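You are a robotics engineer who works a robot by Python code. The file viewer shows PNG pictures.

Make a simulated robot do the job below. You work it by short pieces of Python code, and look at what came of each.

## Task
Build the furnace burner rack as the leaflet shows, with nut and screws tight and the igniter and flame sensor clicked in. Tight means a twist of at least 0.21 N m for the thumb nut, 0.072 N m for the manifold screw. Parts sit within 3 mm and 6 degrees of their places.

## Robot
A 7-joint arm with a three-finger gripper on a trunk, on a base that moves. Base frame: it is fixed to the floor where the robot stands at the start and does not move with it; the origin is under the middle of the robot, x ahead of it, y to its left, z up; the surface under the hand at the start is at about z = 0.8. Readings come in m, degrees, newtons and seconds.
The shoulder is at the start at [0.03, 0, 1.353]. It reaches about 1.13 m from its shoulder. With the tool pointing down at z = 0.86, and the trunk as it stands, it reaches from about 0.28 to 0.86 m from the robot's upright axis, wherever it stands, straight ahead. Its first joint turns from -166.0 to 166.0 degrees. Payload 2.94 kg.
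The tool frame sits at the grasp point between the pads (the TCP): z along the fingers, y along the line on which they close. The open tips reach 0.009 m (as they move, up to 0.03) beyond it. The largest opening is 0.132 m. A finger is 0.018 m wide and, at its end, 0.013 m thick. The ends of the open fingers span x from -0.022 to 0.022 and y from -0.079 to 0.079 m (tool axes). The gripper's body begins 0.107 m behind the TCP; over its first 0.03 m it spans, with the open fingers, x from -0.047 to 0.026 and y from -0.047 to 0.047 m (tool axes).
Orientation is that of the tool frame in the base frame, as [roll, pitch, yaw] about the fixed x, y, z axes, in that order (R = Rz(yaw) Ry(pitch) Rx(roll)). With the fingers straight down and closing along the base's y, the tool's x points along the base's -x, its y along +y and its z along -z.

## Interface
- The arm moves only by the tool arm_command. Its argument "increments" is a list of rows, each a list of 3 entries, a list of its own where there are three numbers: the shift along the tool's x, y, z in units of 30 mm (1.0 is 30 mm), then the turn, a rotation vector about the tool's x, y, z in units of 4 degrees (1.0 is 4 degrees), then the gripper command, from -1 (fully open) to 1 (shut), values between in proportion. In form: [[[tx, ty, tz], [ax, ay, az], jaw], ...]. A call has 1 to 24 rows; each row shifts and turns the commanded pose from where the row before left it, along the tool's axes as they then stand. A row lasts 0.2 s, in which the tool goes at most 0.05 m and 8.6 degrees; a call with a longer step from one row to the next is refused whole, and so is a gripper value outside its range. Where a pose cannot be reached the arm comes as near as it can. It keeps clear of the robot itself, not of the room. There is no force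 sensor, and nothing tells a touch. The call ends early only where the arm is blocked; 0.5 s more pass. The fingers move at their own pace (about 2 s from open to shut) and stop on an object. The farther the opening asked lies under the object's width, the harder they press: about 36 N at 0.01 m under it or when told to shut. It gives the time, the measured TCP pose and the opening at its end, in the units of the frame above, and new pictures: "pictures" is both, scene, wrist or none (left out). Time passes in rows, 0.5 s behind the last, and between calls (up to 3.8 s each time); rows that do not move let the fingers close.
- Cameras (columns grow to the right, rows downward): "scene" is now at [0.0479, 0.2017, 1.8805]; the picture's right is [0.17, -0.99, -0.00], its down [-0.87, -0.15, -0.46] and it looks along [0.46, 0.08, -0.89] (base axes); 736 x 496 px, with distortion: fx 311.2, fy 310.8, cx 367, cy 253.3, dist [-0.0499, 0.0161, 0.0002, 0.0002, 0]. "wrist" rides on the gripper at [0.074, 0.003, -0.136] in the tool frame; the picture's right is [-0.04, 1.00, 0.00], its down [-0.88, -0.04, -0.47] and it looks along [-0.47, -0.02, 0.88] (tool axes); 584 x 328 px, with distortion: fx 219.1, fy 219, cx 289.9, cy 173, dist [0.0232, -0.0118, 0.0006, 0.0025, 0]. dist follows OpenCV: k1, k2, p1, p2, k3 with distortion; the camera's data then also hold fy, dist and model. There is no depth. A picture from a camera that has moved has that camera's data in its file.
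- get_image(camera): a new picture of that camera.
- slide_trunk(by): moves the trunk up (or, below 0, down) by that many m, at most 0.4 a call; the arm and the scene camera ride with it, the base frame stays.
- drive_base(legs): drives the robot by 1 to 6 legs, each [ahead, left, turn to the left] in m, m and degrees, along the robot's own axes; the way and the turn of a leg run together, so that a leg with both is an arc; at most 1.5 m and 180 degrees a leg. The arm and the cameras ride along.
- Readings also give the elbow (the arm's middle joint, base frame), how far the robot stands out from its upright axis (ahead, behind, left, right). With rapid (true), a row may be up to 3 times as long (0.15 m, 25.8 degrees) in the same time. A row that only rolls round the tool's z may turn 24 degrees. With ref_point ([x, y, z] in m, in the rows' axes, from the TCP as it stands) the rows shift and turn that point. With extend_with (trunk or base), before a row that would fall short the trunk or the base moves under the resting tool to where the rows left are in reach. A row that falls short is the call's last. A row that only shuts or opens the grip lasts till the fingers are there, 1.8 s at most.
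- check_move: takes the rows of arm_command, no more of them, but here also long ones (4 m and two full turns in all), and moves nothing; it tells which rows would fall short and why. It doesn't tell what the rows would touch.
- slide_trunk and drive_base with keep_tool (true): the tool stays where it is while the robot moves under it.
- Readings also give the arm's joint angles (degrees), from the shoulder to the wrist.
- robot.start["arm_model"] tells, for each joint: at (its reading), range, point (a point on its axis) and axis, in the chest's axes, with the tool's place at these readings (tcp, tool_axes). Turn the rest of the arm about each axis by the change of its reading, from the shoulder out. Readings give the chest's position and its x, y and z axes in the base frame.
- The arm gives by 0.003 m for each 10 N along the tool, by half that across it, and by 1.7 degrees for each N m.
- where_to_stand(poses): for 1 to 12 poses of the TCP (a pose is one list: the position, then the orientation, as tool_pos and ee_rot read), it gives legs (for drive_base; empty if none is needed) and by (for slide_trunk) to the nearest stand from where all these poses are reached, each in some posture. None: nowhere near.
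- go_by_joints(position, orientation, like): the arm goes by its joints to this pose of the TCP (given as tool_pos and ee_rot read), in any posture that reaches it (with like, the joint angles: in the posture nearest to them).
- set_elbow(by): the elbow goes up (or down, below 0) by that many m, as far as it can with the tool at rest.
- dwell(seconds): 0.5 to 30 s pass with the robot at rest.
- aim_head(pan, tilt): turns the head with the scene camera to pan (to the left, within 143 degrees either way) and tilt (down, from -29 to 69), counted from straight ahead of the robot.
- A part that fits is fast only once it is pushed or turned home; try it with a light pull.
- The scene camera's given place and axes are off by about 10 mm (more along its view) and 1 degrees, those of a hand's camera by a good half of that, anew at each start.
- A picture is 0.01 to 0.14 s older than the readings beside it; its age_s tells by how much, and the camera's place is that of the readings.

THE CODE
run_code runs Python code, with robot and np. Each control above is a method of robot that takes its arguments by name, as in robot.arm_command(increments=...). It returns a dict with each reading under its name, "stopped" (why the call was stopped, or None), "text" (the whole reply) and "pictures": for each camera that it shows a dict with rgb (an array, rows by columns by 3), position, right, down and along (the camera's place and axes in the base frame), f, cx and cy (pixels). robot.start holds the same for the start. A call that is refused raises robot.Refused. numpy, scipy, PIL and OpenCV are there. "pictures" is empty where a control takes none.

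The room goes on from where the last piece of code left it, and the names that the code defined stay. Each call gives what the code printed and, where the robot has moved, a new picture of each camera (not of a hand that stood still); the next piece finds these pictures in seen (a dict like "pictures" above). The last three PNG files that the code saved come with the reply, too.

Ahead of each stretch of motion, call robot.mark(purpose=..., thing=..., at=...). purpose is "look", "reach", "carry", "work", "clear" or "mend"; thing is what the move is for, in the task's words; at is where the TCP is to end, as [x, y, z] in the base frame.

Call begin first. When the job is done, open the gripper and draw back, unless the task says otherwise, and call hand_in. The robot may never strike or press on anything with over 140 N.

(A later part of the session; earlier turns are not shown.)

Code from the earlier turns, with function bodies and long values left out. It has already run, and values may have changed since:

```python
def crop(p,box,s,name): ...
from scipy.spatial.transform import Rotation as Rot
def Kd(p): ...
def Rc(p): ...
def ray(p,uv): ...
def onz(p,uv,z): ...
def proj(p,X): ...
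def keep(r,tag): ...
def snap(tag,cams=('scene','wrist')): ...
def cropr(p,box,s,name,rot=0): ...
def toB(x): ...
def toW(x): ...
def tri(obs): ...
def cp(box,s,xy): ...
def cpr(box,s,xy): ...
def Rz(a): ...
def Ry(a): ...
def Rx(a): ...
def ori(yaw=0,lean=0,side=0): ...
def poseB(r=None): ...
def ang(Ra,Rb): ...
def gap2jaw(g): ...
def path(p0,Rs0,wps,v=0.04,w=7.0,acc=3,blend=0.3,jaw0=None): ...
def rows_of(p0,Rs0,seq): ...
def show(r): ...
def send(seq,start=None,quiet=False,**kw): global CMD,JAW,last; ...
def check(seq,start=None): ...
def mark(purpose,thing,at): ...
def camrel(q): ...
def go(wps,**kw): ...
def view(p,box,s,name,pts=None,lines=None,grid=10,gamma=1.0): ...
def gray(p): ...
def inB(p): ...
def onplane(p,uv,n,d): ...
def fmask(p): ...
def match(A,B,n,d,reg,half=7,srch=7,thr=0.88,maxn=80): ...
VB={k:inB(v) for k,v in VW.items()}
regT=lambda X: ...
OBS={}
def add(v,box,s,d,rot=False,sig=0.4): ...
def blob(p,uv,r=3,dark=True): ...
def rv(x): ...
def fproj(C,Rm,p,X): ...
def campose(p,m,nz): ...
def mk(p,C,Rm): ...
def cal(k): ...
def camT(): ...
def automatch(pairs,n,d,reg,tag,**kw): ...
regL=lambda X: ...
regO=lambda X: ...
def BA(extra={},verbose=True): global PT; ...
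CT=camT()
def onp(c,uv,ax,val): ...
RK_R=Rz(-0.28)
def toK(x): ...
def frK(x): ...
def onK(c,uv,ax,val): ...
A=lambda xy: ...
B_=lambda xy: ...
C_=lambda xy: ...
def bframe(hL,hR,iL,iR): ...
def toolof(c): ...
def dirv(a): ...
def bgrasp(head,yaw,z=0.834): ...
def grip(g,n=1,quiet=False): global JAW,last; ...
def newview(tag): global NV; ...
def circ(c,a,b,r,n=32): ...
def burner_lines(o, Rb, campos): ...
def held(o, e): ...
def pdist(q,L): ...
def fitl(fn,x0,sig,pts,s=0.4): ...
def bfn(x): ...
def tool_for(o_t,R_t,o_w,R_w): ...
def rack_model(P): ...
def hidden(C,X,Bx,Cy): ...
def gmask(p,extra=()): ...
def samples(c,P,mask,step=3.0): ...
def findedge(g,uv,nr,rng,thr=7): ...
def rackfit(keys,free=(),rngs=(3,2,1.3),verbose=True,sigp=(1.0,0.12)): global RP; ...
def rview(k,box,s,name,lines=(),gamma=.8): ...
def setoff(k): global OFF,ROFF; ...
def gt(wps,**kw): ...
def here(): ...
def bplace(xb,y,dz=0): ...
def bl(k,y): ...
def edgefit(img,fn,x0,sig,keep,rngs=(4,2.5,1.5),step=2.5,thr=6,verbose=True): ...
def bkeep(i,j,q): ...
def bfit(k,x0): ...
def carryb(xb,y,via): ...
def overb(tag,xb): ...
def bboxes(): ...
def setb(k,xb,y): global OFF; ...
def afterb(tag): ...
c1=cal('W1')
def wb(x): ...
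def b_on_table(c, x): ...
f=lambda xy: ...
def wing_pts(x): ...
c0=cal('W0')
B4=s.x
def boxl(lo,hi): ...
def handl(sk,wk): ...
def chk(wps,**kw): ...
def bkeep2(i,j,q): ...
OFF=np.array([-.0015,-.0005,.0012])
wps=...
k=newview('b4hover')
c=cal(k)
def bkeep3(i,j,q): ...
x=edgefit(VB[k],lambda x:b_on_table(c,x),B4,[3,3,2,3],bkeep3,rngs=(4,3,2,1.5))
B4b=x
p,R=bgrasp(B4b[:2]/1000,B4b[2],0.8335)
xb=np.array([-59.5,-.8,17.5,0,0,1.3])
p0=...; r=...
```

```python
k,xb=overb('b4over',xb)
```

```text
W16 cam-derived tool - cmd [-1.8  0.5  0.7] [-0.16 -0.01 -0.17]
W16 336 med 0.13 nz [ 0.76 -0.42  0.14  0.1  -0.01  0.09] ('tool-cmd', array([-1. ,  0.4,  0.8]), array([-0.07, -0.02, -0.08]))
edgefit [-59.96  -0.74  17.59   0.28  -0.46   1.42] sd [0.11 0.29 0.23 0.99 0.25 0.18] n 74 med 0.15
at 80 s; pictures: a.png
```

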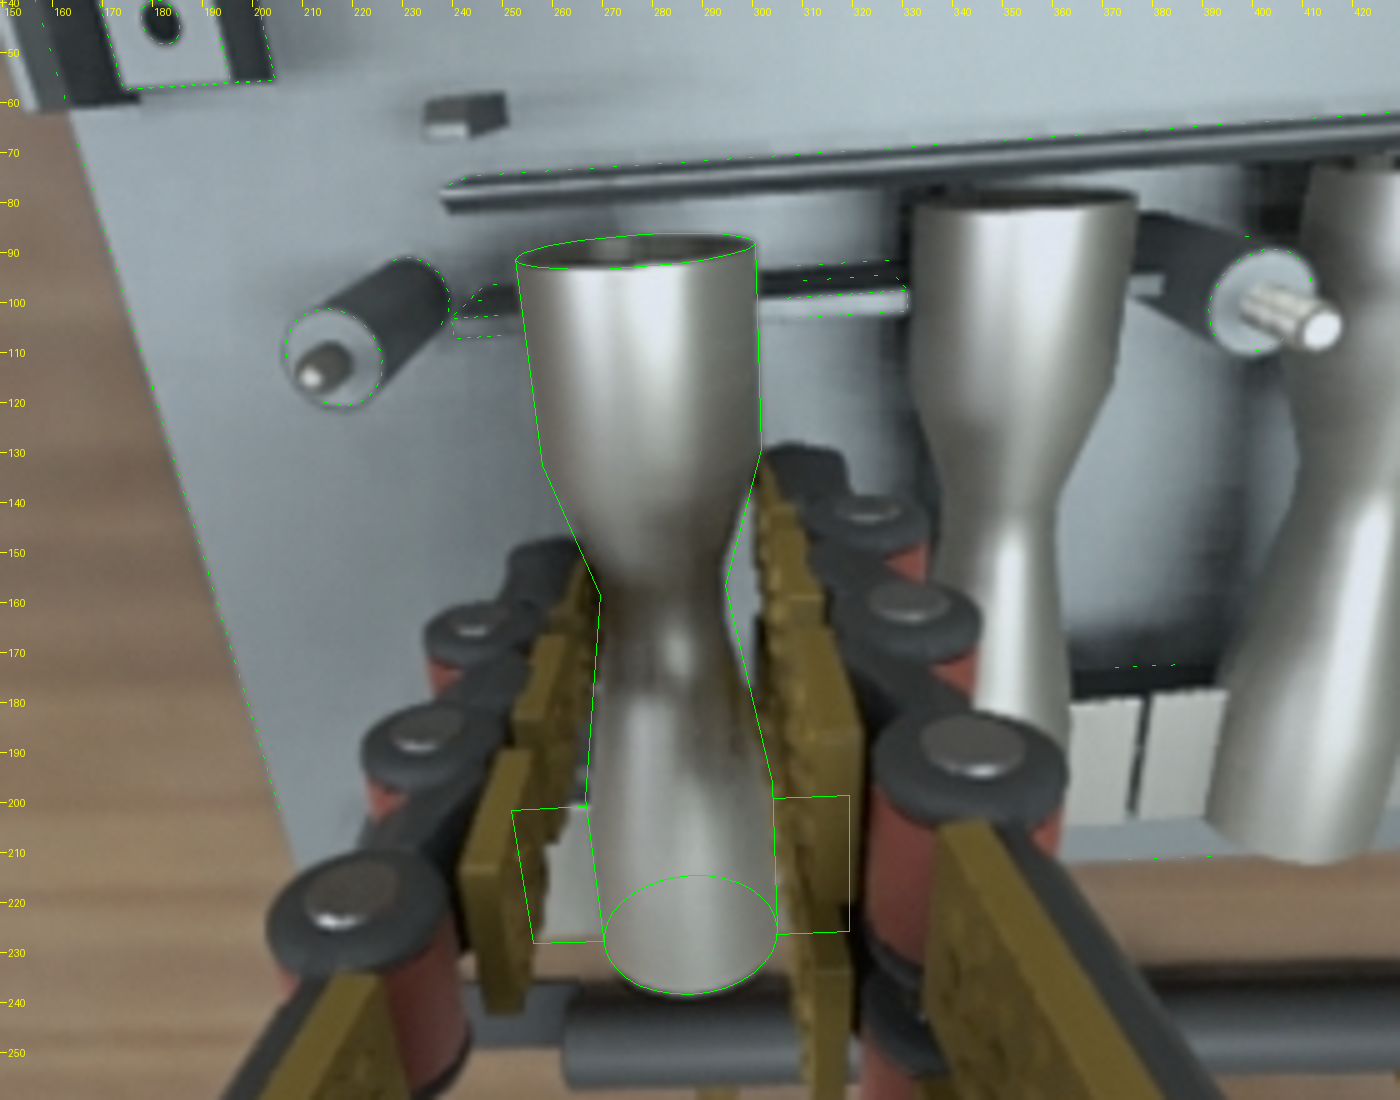

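```python
KB4o=k
setb(k,xb,-0.084)
```

```text
t=81.1 p=[0.5462 0.3535 0.8513] yaw=-1.8 lean=-0.4 side=-0.2 gap=0.0232 J=[-5.6, 1.1, 39.4, 105.3, 0.1, 34.4, 27.2] stop=None err_mm=[-1.8 -1.5  1.2] err_deg=[-0.26 -0.07 -0.18]
t=82.1 p=[0.5459 0.3538 0.8488] yaw=-1.8 lean=-0.4 side=-0.2 gap=0.0344 J=[-5.6, 1.2, 39.5, 105.3, 0.1, 34.2, 27.2] stop=None err_mm=[-2.1 -1.2 -1.3] err_deg=[-0.26 -0.07 -0.18]
at 82 s; pictures: scene, wrist
```

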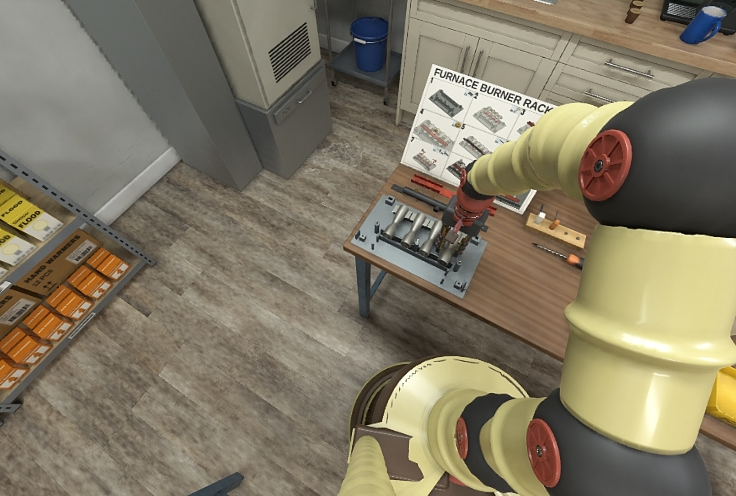

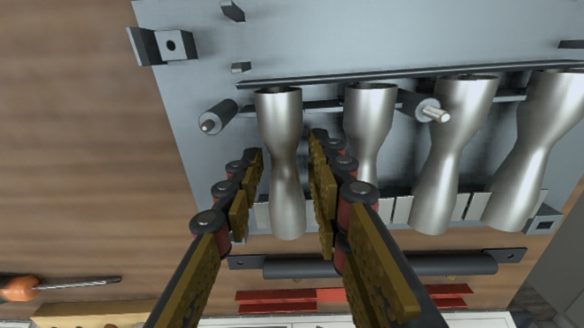

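```python
k=afterb('b4set')
view(VB['W3'],(175,195,400,260),7,'b.png',grid=5);view(VB['W6'],(90,230,340,305),6,'c.png',grid=5)
```

```text
W17 cam-derived tool - cmd [-2.4 -1.7  1. ] [-0.29 -0.11 -0.24]
W17 329 med 0.13 nz [ 1.09  0.58 -1.12  0.07  0.05  0.05] ('tool-cmd', array([-1.4, -1. , -0.2]), array([-0.23, -0.07, -0.2 ]))
at 82 s; pictures: a.png, b.png, c.png
```

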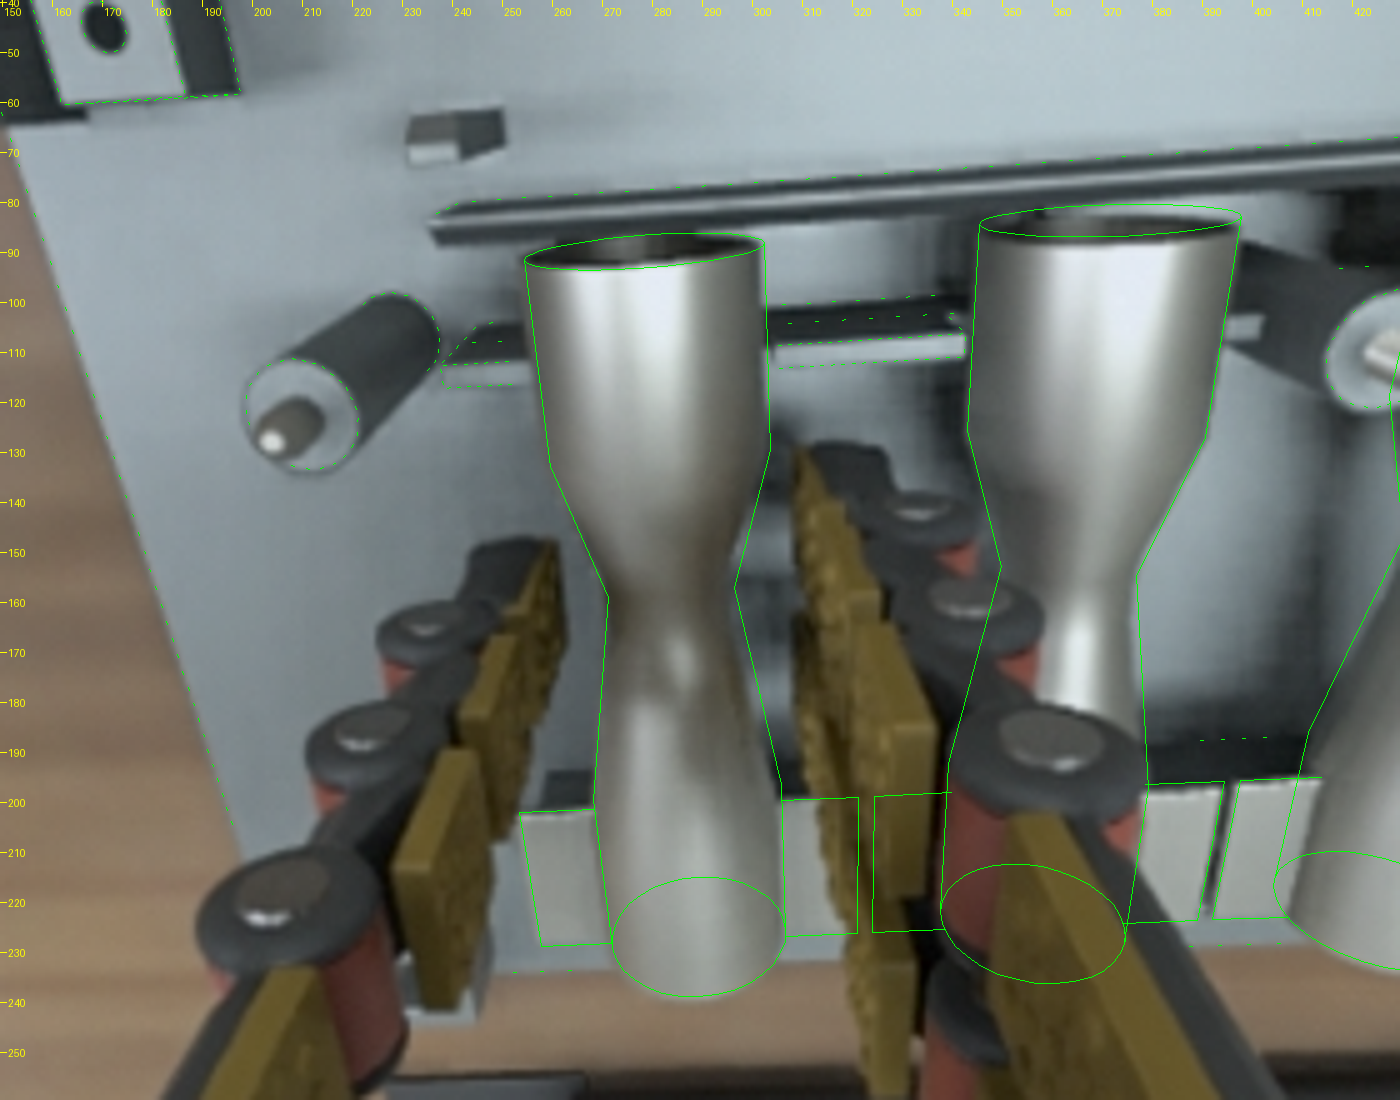

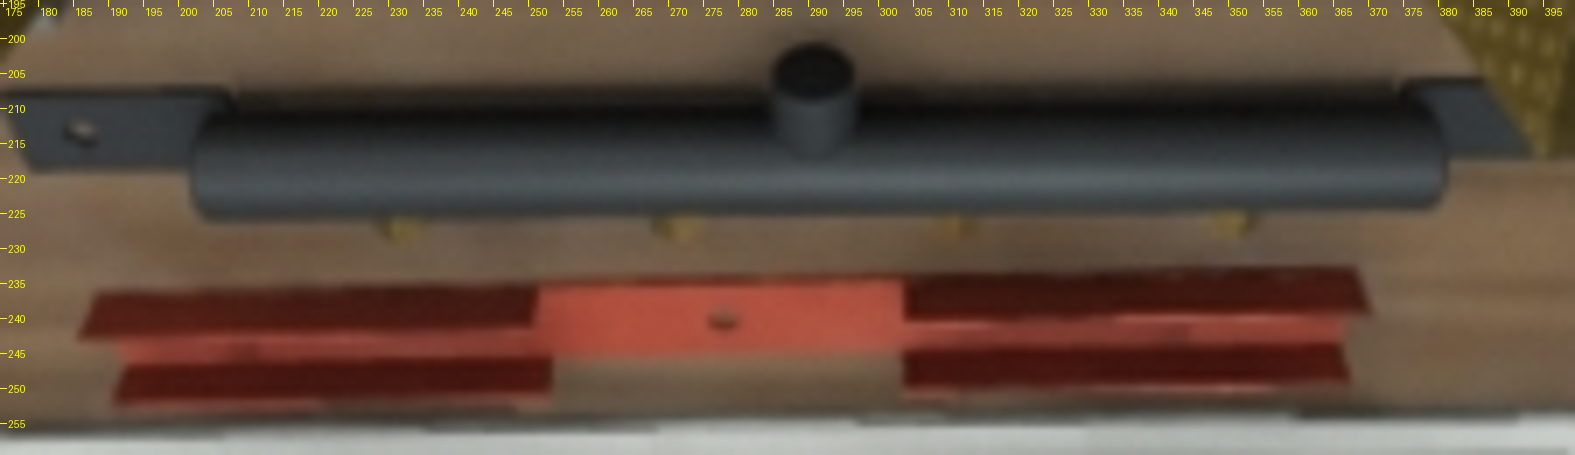

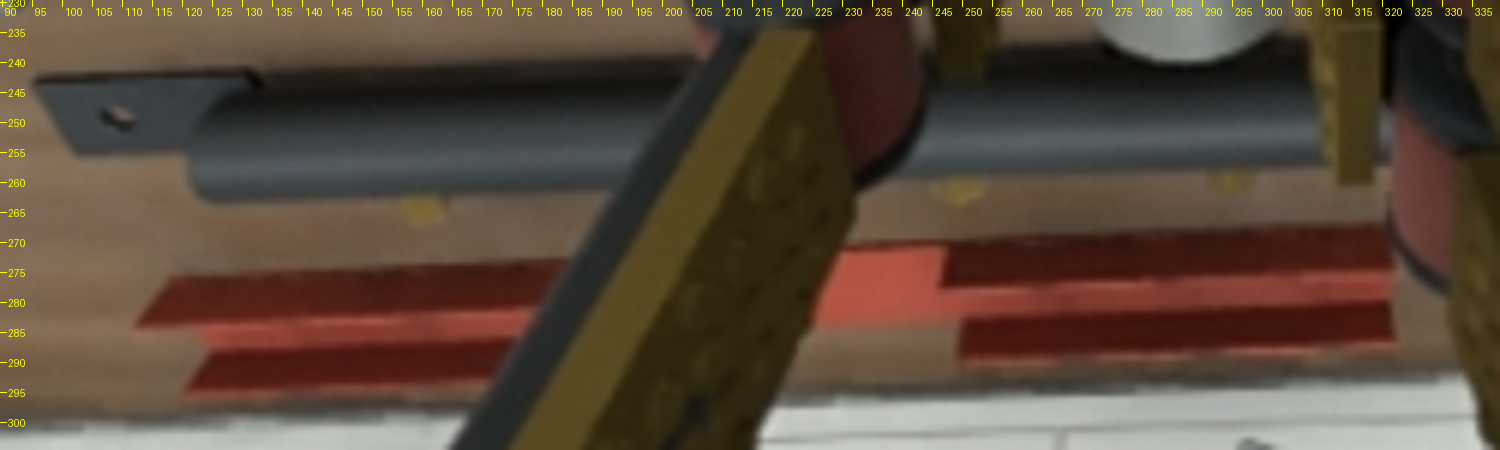

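```python
c3=cal('W3');c6=cal('W6');f3=lambda xy:cp((175,195),7,xy);f6=lambda xy:cp((90,230),6,xy)
for n,a,b in[('nearbotR',(94,292),(170,277)),('neartopR',(77,340),(135,328)),('fartopR',(112,405),(183,403)),('neartop innerL',(904,321),(938,288)),('fartop innerL',(903,400),(957,363)),('nearbotL',(1357,266),None),('neartopL',(1372,317),None),('fartopL',(1352,389),(1396,349))]:
    if b: print(n,*tri([(c3,f3(a)),(c6,f6(b))]))
print('base',onz(c3,f3((94,292)),.8),onz(c3,f3((1357,266)),.8),'far edge',onz(c3,f3((720,353)),.803),'near edge',onz(c3,f3((720,284)),.803),'hole',onz(c3,f3((723,321)),.803))
u0=onz(c3,f3((94,292)),.8)[0];print('flange top',onp(c3,f3((77,340)),0,u0),onp(c3,f3((531,327)),0,u0),onp(c3,f3((904,321)),0,u0),onp(c3,f3((1372,317)),0,u0))
print('R hole',onz(cal('W1'),OBS['stR']['W1'][0],.803),onz(cal('W1'),OBS['stC']['W1'][0],.803))
view(VB['W17'],(110,0,270,145),8,'a.png',grid=5,gamma=.8);view(VB['W7'],(280,0,440,145),8,'b.png',grid=5,gamma=.8);view(VB['W13'],(70,10,260,135),8,'c.png',grid=5,gamma=.8)
```

```text
nearbotR [0.7367 0.2752 0.8001] [array([ 0. , -0.1]), array([-0. ,  0.1])]
neartopR [0.7363 0.2765 0.8131] [array([ 0., -0.]), array([-0.,  0.])]
fartopR [0.7621 0.2763 0.8131] [array([-0.1,  0.6]), array([ 0.2, -0.7])]
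neartop innerL [0.7349 0.4569 0.8132] [array([-0. , -0.1]), array([-0. ,  0.2])]
fartop innerL [0.7626 0.4568 0.8131] [array([-0. , -0.6]), array([-0. ,  0.8])]
fartopL [0.7607 0.5567 0.814 ] [array([-0. , -0.1]), array([0. , 0.1])]
base [0.737  0.2751 0.8   ] [0.7359 0.5575 0.8   ] far edge [0.76  0.415 0.803] near edge [0.7348 0.4167 0.803 ] hole [0.7481 0.4165 0.803 ]
flange top [0.737  0.2761 0.8126] [0.737  0.3756 0.8117] [0.737  0.457  0.8119] [0.737  0.5572 0.8125]
R hole [0.7491 0.2929 0.803 ] [0.7483 0.4181 0.803 ]
at 82 s; pictures: a.png, b.png, c.png
```

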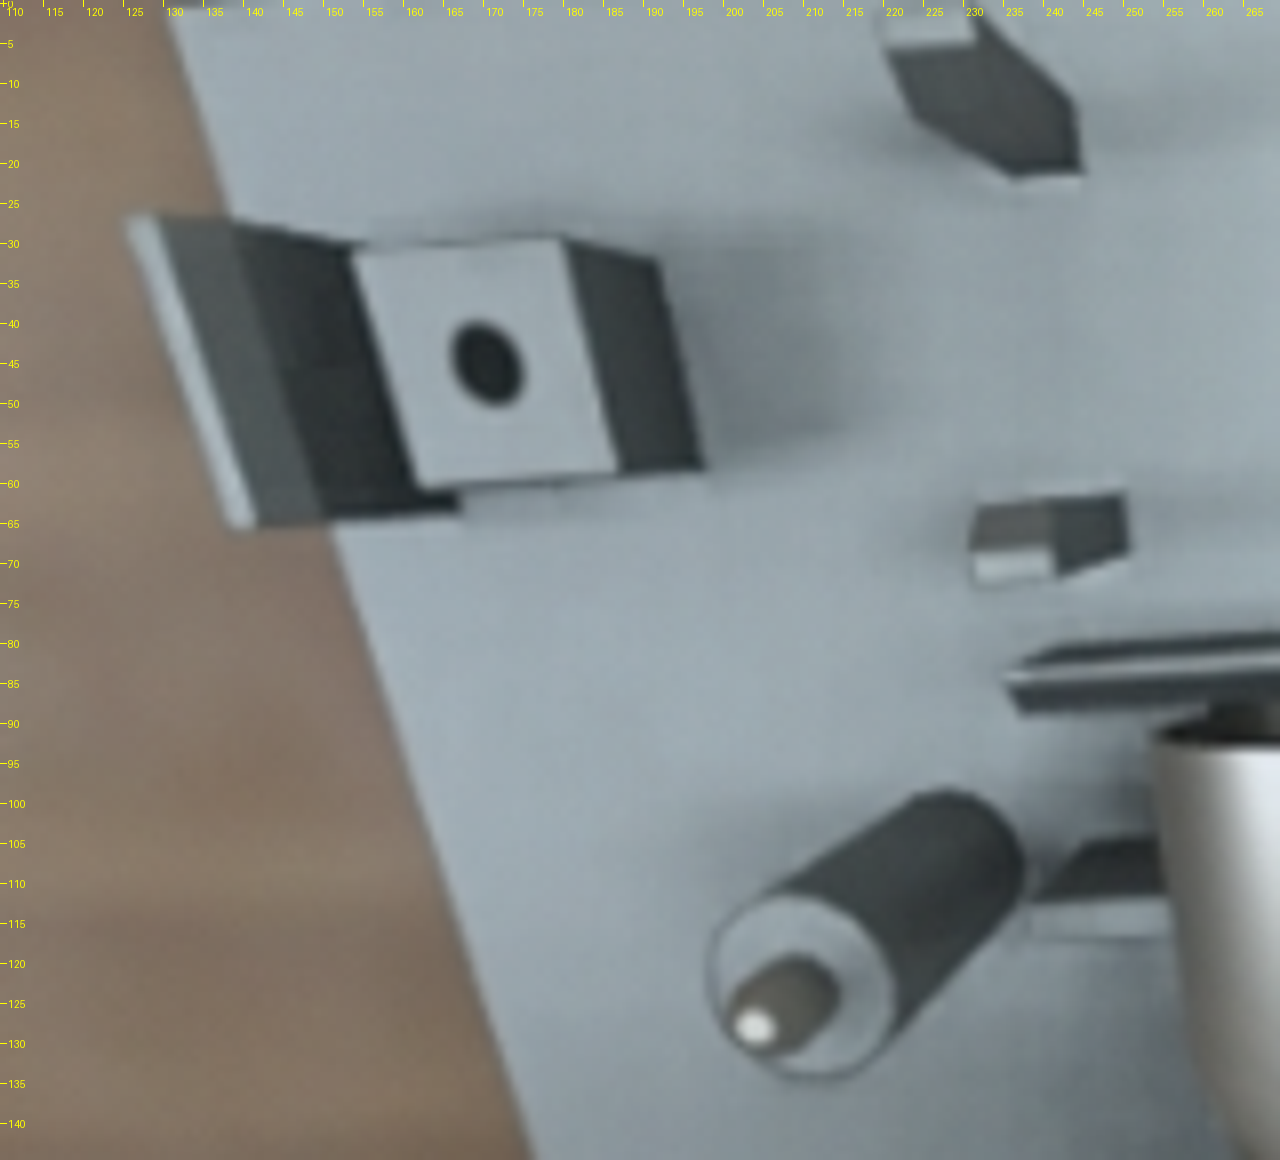

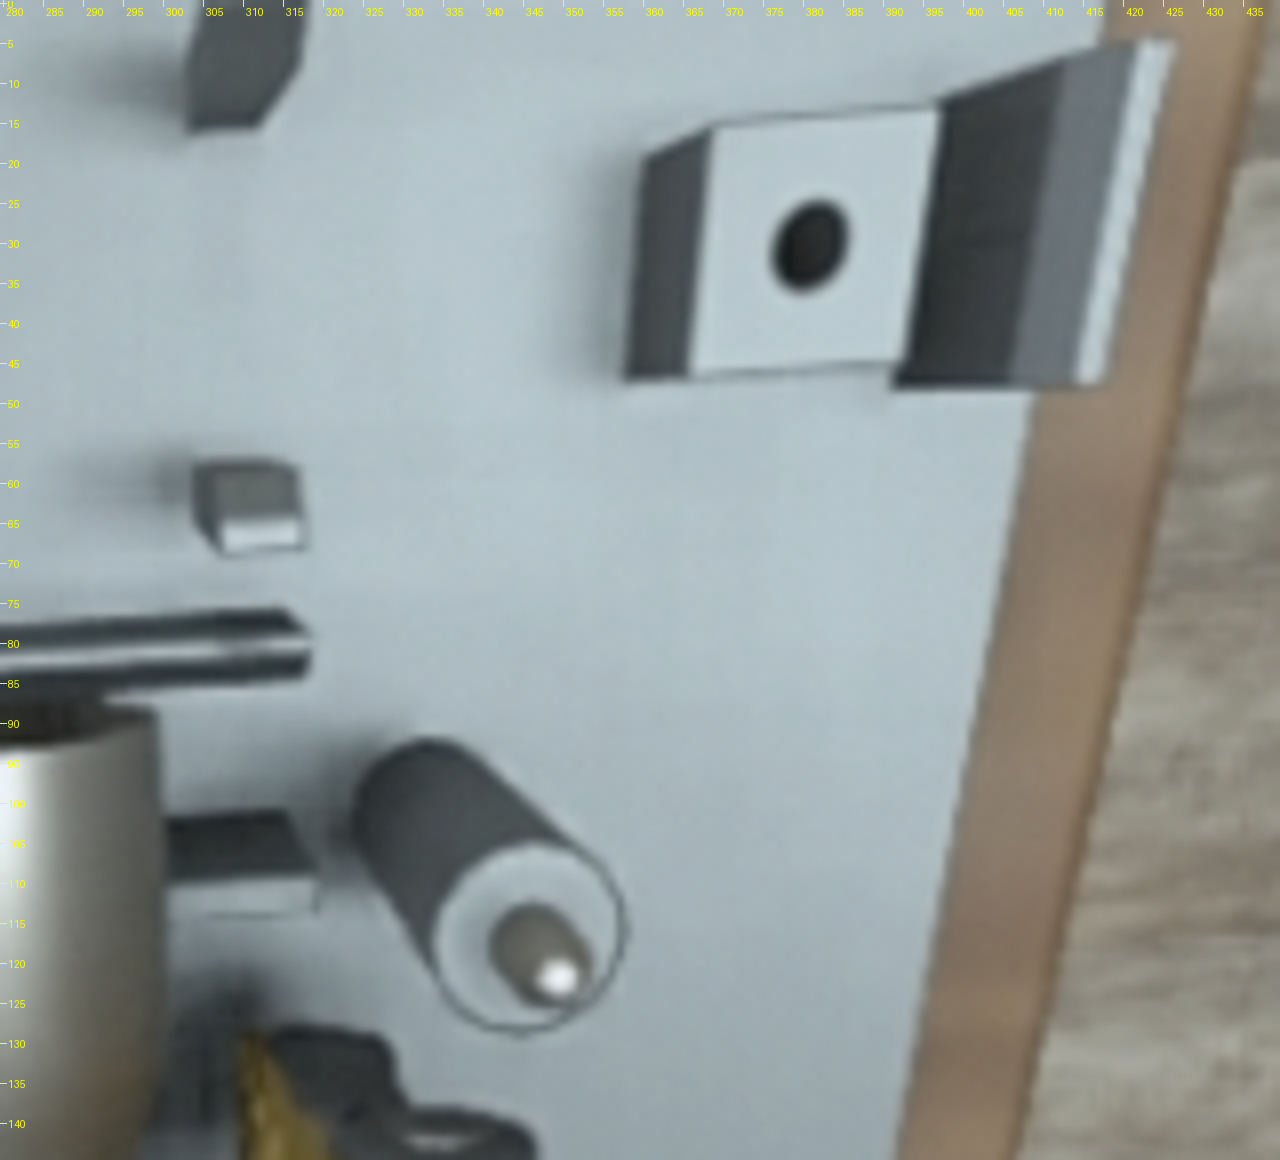

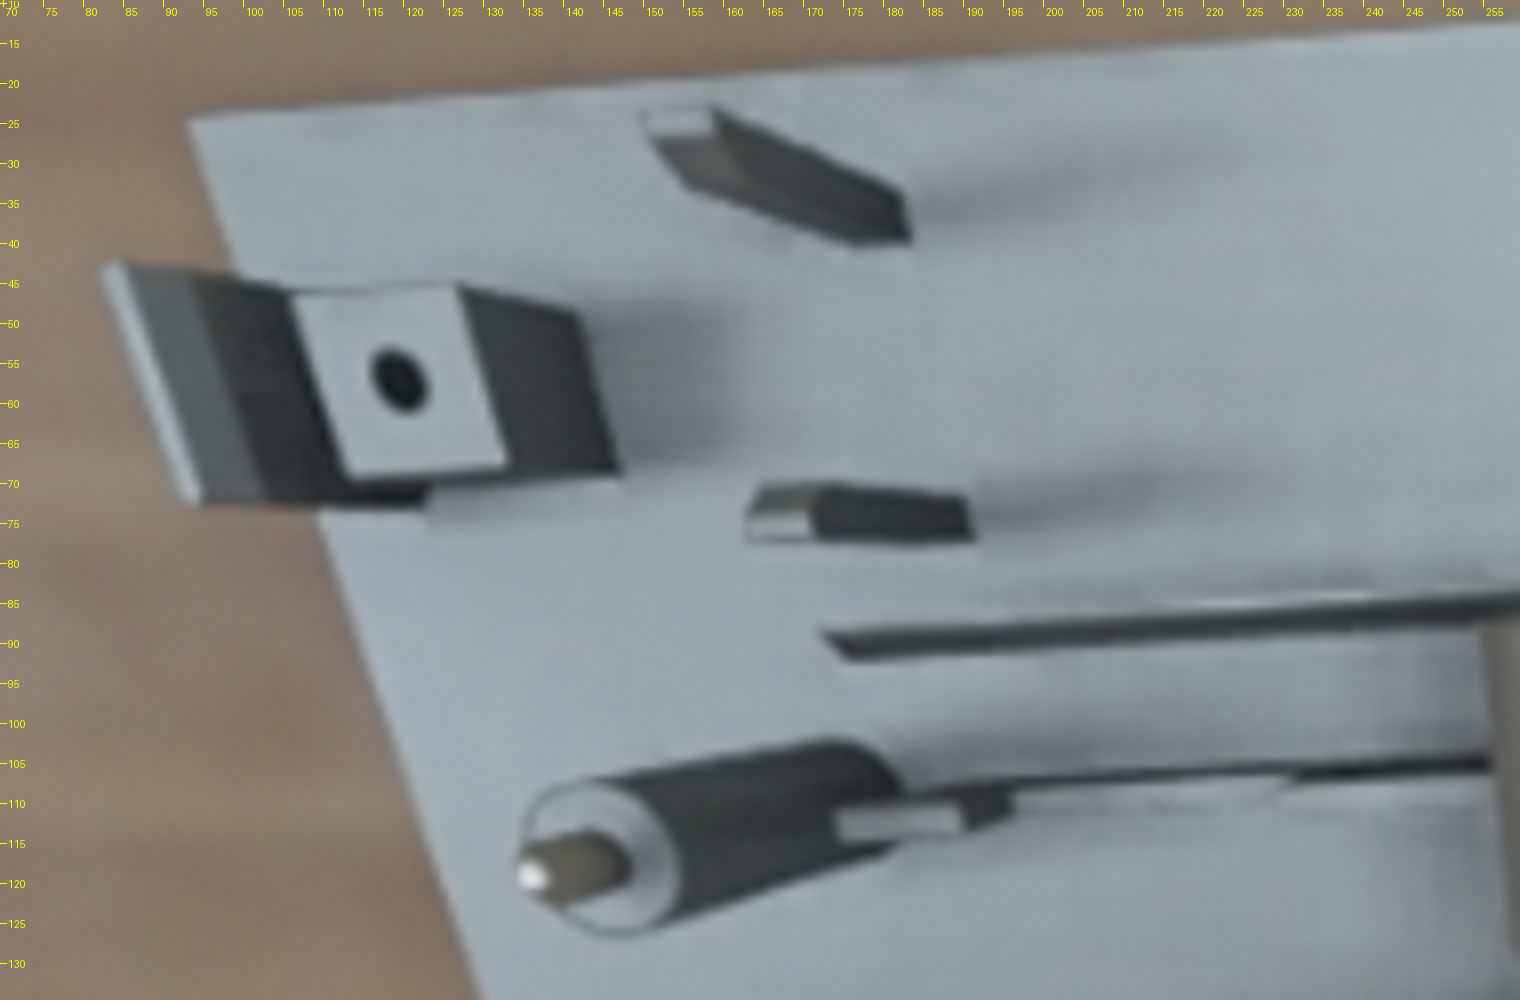

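```python
print('leaflet bottom',[onz(c3,f3(q),.8) for q in[(200,424),(720,420),(1200,416)]])
OFF=np.array([-.0012,-.0005,.0008]);ROFF=np.eye(3)
p0,_=here();pS=np.array([0.7468,0.4165+0.061,0.8325])
mark('reach','strap',pS)
r=gt([dict(p=p0+[0,0,0.045],v=0.02),dict(p=p0+[0.03,0.02,0.065],R=ori(15),jaw=gap2jaw(0.035)),dict(p=pS+[-0.03,-0.01,0.07],R=ori(90.2)),dict(p=pS+[0,0,0.03],v=0.02)])
```

```text
leaflet bottom [array([0.7888, 0.2853, 0.8   ]), array([0.7912, 0.4129, 0.8   ]), array([0.7924, 0.5298, 0.8   ])]
t=86.5 p=[0.7463 0.4774 0.8607] yaw=90.4 lean=-0.3 side=0.1 gap=0.0344 J=[-7.8, 30.8, 26.3, 70.2, -0.1, 52.6, -62.7] stop=None err_mm=[-1.7 -0.6 -1. ] err_deg=[-0.3  0.1  0.2]
at 87 s; pictures: scene, wrist
```

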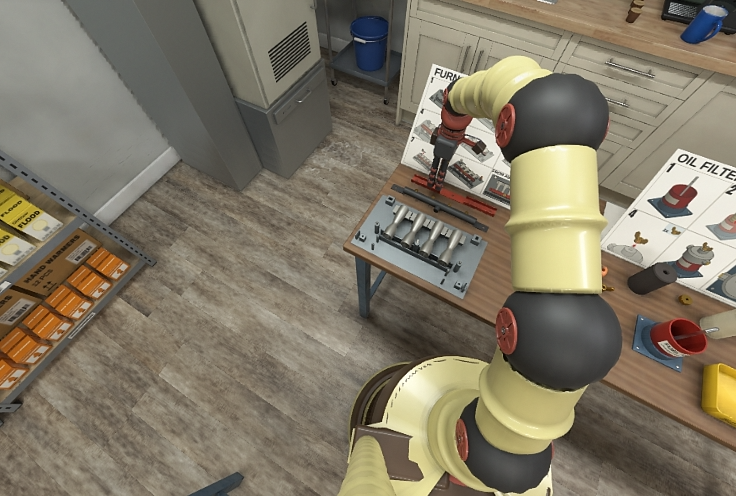

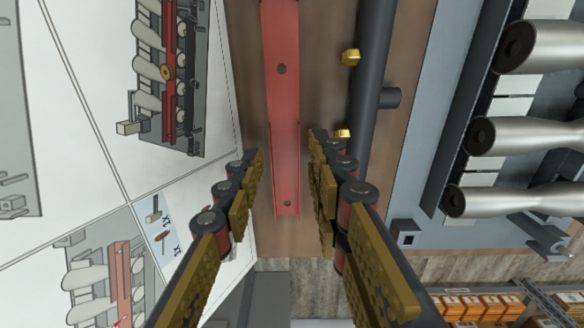

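```python
k=newview('straphover');KST=k;VB[k]['xbox']=bboxes();rackfit([k],rngs=(3,2,1.3));c=cal(k)
SP=dict(hw=.013,hl=.1405,g=.0405,t=.003,h=.013,ft=.0015,hr=.0036,he=.125)
def strap3(P=SP):
    g=type('o',(),P);L=[]   # frame: x along, origin at the bottom centre
    for s in(1,-1):
        L.append(np.array([(-g.g,s*g.hw,g.t),(g.g,s*g.hw,g.t)]))
    for e in(1,-1):
        for s in(1,-1):
            L.append(np.array([(e*g.g,s*g.hw,g.h),(e*g.hl,s*g.hw,g.h)]))
    for x in(0,g.he,-g.he):L.append(circ((x,0,g.t),[1,0,0],[0,1,0],g.hr,16))
    L.append(np.array([(g.hl,-g.hw+.003,g.t),(g.hl,g.hw-.003,g.t)]))
    return L
def sfn(x):
    P=dict(SP,hw=x[3]/1000,hr=x[4]/1000,hl=x[5]/1000);return [proj(c,l@Rz(x[2]).T+[x[0]/1000,x[1]/1000,.8]) for l in strap3(P)]
rg=VB[k]['rgb'].astype(np.float32);red=(rg[...,0]-rg[...,1])*1.5
def skeep(i,j,q): return 3<q[1]<324 and i!=8
x=edgefit(red,sfn,np.array([748,416.5,90.2,13,3.6,140.5]),[2,2,1,1,1,1],skeep,rngs=(3,2,1.5));XS=x
view(VB[k],(235,0,335,115),9,'a.png',lines=sfn(x),gamma=.8);view(VB[k],(235,110,335,225),9,'b.png',lines=sfn(x),gamma=.8)
print(toolof(c)[0])
```

```text
W18 cam-derived tool - cmd [-1.4 -1.6  0.5] [-0.33  0.12  0.09]
W18 198 med 0.22 nz [-1.11  0.01  0.76 -0.04 -0.   -0.  ] ('tool-cmd', array([-2.5, -1.7,  1.2]), array([-0.37,  0.12,  0.08]))
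edgefit [747.47 416.52  90.04  13.24   3.64 140.71] sd [0.04 0.13 0.05 0.04 0.09 0.31] n 208 med 0.16
[0.7455 0.4763 0.8629]
at 87 s; pictures: a.png, b.png
```

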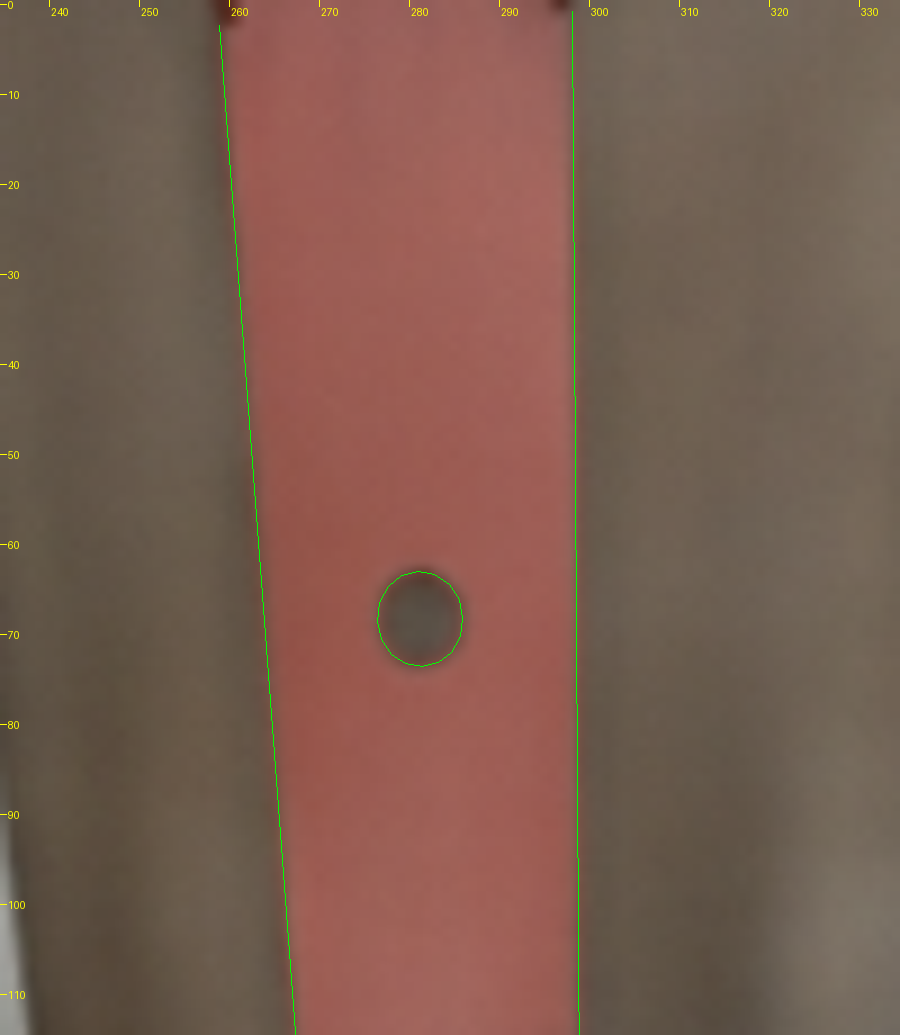

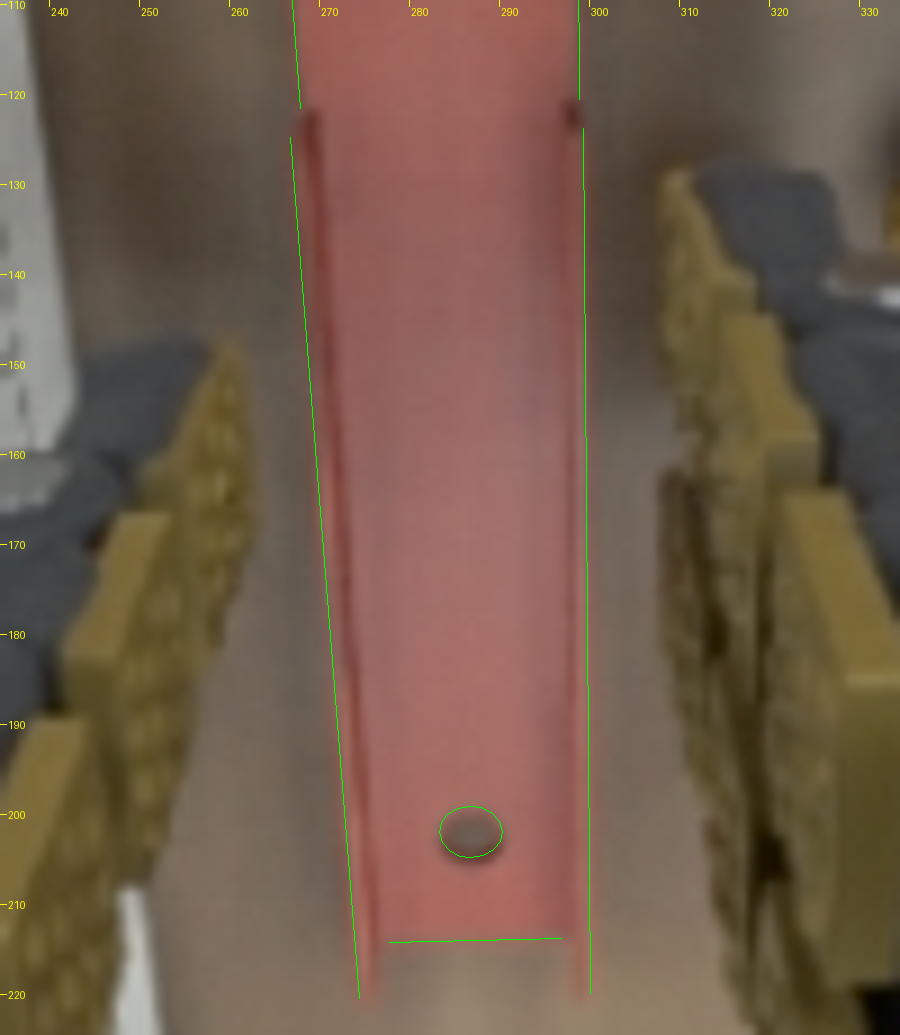

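```python
setoff(k);ROFF=Rot.from_rotvec(Rot.from_matrix(ROFF).as_rotvec()*0.5).as_matrix();OFF=OFF+[0.0005,0,0]
pS=np.array([0.7475,0.4165+0.060,0.8322])
r=gt([dict(p=pS+[0,0,0.016],R=ori(90.05),v=0.012),dict(p=pS,v=0.008)]);r=grip(0.012)
```

```text
t=88.2 p=[0.7475 0.4773 0.832 ] yaw=90.0 lean=-0.1 side=-0.2 gap=0.0344 J=[-7.7, 32.6, 27.4, 69.9, -0.1, 49.6, -62.2] stop=None err_mm=[-2.  -0.9  1. ] err_deg=[-0.28 -0.14 -0.01]
t=89.1 p=[0.7478 0.4771 0.8321] yaw=90.0 lean=-0.1 side=-0.2 gap=0.026 J=[-7.7, 32.7, 27.4, 69.8, -0.2, 49.7, -62.1] stop=None err_mm=[-1.7 -1.1  1.1] err_deg=[-0.28 -0.14 -0.01]
at 89 s; pictures: scene, wrist
```

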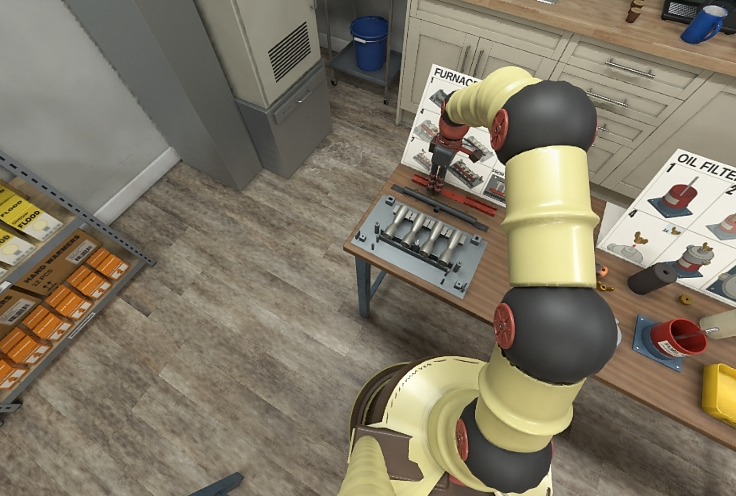

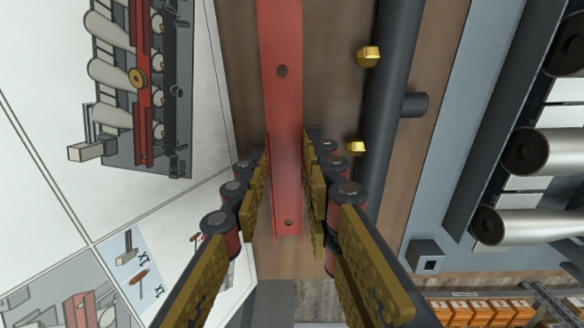

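```python
k=newview('strapgrip');KSG=k
SP.update(hw=.0132,hl=.1407)
def redim(k): rg=VB[k]['rgb'].astype(np.float32);return (rg[...,0]-rg[...,1])*1.5
def shfn(x):
    o,Rb=held(x[:3]/1000,x[3:6]);return [proj(CT,l@Rb.T+o) for l in strap3()]
def skeep2(i,j,q): return 3<q[1]<324 and i not in(8,4,5) and not(i in(2,3) and q[1]<205)
xs=edgefit(redim(k),shfn,np.array([60.5,0,32.2,0,0,0]),[2,2,.7,.4,.3,1],skeep2,rngs=(3,2,1.5));XS0=xs
view(VB[k],(235,0,335,250),5,'a.png',lines=shfn(xs),gamma=.8)
print('stud top',[ (toK(X),e) for X,e in[tri([(cal('W6'),cp((0,0),5,(717,605))),(cal('W14'),cp((150,40),5,(904,364))),(cal('W16'),cp((150,40),5,(1321,327))),(cal('W11'),cp((150,40),5,(373,452)))])]])
print('pinR top',[ (toK(X),e) for X,e in[tri([(cal('W17'),cp((110,0),8,(754,1027))),(cal('W13'),cp((70,10),8,(533,876)))])]])
def splace(xs,dz=0): return tool_for(*held(xs[:3]/1000,xs[3:6]),frK([0,0,0.8483+dz]),RK_R@Rz(90))
print(splace(xs))
```

```text
W19 cam-derived tool - cmd [-1.5 -1.2  0.3] [-0.31 -0.18 -0.24]
edgefit [59.76 -0.49 32.84  0.1  -0.43 -0.25] sd [0.12 0.04 0.32 0.37 0.14 0.05] n 172 med 0.12
stud top [(array([0.0002, 0.0001, 0.8646]), [array([ 0.1, -0.3]), array([-0.1, -0.2]), array([0.1, 0.6]), array([-0.2, -0.2])])]
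pinR top [(array([ 0.0003, -0.1255,  0.8573]), [array([ 0. , -0.1]), array([-0. ,  0.1])])]
(array([0.5103, 0.4972, 0.8807]), array([[-0.0006, -1.    ,  0.0017],
       [-1.    ,  0.0005, -0.0074],
       [ 0.0074, -0.0017, -1.    ]]))
at 89 s; pictures: a.png
```

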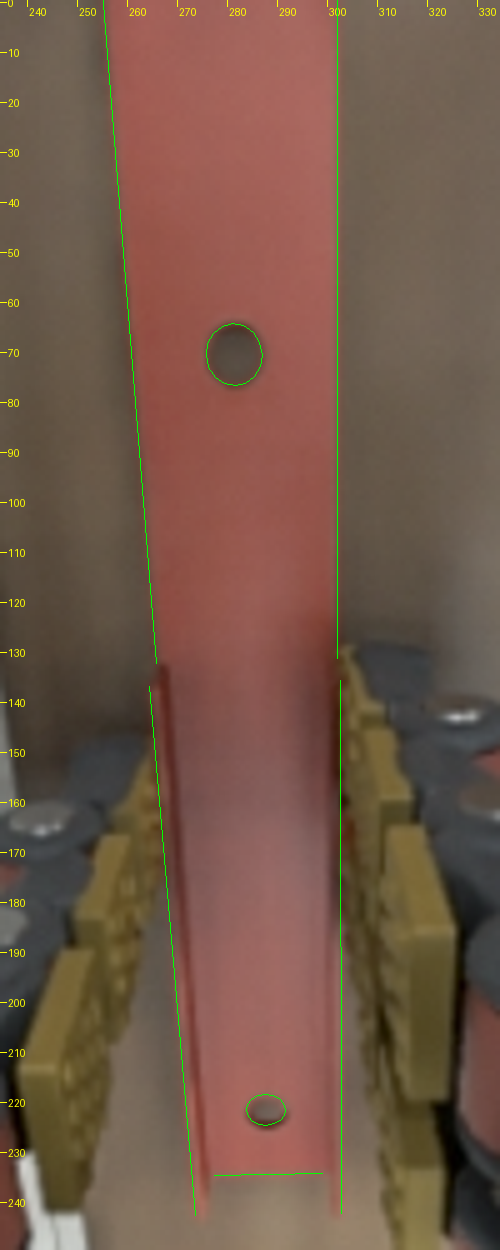

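```python
xs=xs.copy();xs[3]=0;xs[4]=-0.2;xs[2]=32.4
p0,_=here();p,R=splace(xs,0.025);OFF=np.array([-.0015,-.0008,.0007]);ROFF=np.eye(3)
mark('carry','strap',splace(xs)[0])
r=gt([dict(p=p0+[-0.002,0,0.04],v=0.018),dict(p=p0+[-0.03,0.003,0.085],v=0.03),dict(p=p+[0.015,0,0.018],R=R,v=0.03),dict(p=p,v=0.012)])
```

```text
t=92.5 p=[0.5118 0.4958 0.9072] yaw=90.0 lean=-0.1 side=-0.1 gap=0.026 J=[-22.4, 3.2, 34.4, 99.1, -0.2, 43.1, -47.5] stop=None err_mm=[-0.1 -2.1  2.4] err_deg=[ 0.1  -0.1   0.03]
at 92 s; pictures: scene, wrist
```

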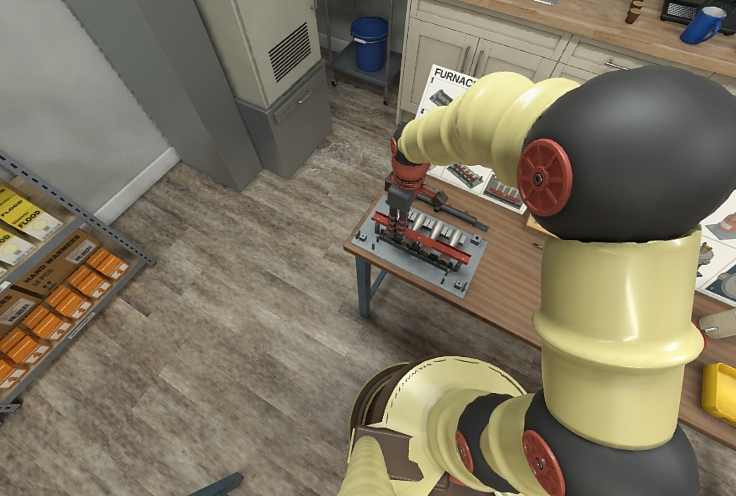

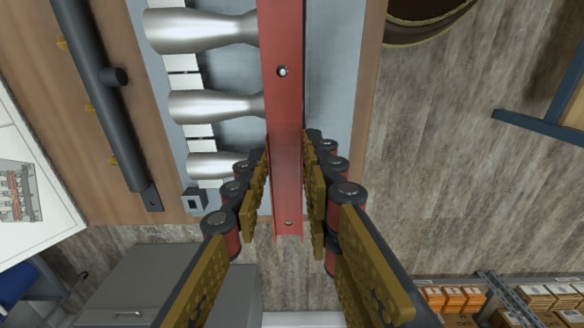

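```python
SM=[(250,0),(307,0),(307,248),(268,248)]
def strapview(tag):
    global xs
    k=newview(tag);VB[k]['mask']=[SM];VB[k]['xbox']=bboxes();rackfit([k],rngs=(4,3,2,1.3),sigp=(1.5,.15))
    xs=edgefit(redim(k),shfn,xs,[2,2,.7,.4,.5,1],skeep2,rngs=(3,2,1.5))
    c=cal(k);p,R=toolof(c);o,Rb=held(xs[:3]/1000,xs[3:6])
    for x in(-.125,0,.125):print('hole',x,(toK(p+R@(o+Rb[:,0]*x))*1000).round(1))
    st=[proj(c,frK(circ((0,0,.8646),[1,0,0],[0,1,0],.003))),proj(c,frK(circ((0,.125,.8573),[1,0,0],[0,1,0],.002)))]
    rview(k,(130,0,450,260),4.5,'a.png',shfn(xs)+st);view(c,(255,45,310,100),14,'b.png',lines=st+shfn(xs),grid=5);return k
k=strapview('strapover')
```

```text
W20 cam-derived tool - cmd [-1.3 -2.1 -0.3] [-0.08 -0.12 -0.05]
W20 86 med 0.12 nz [-0.12  0.2   1.06  0.03 -0.03  0.  ] ('tool-cmd', array([-1.4, -1.8,  0.8]), array([-0.05, -0.15, -0.05]))
edgefit [59.88 -0.44 32.85  0.04 -0.45 -0.27] sd [0.11 0.04 0.33 0.37 0.15 0.04] n 173 med 0.12
hole -0.125 [  -0.1 -126.2  872.5]
hole 0 [  0.1  -1.2 873. ]
hole 0.125 [  0.2 123.8 873.4]
at 92 s; pictures: a.png, b.png
```

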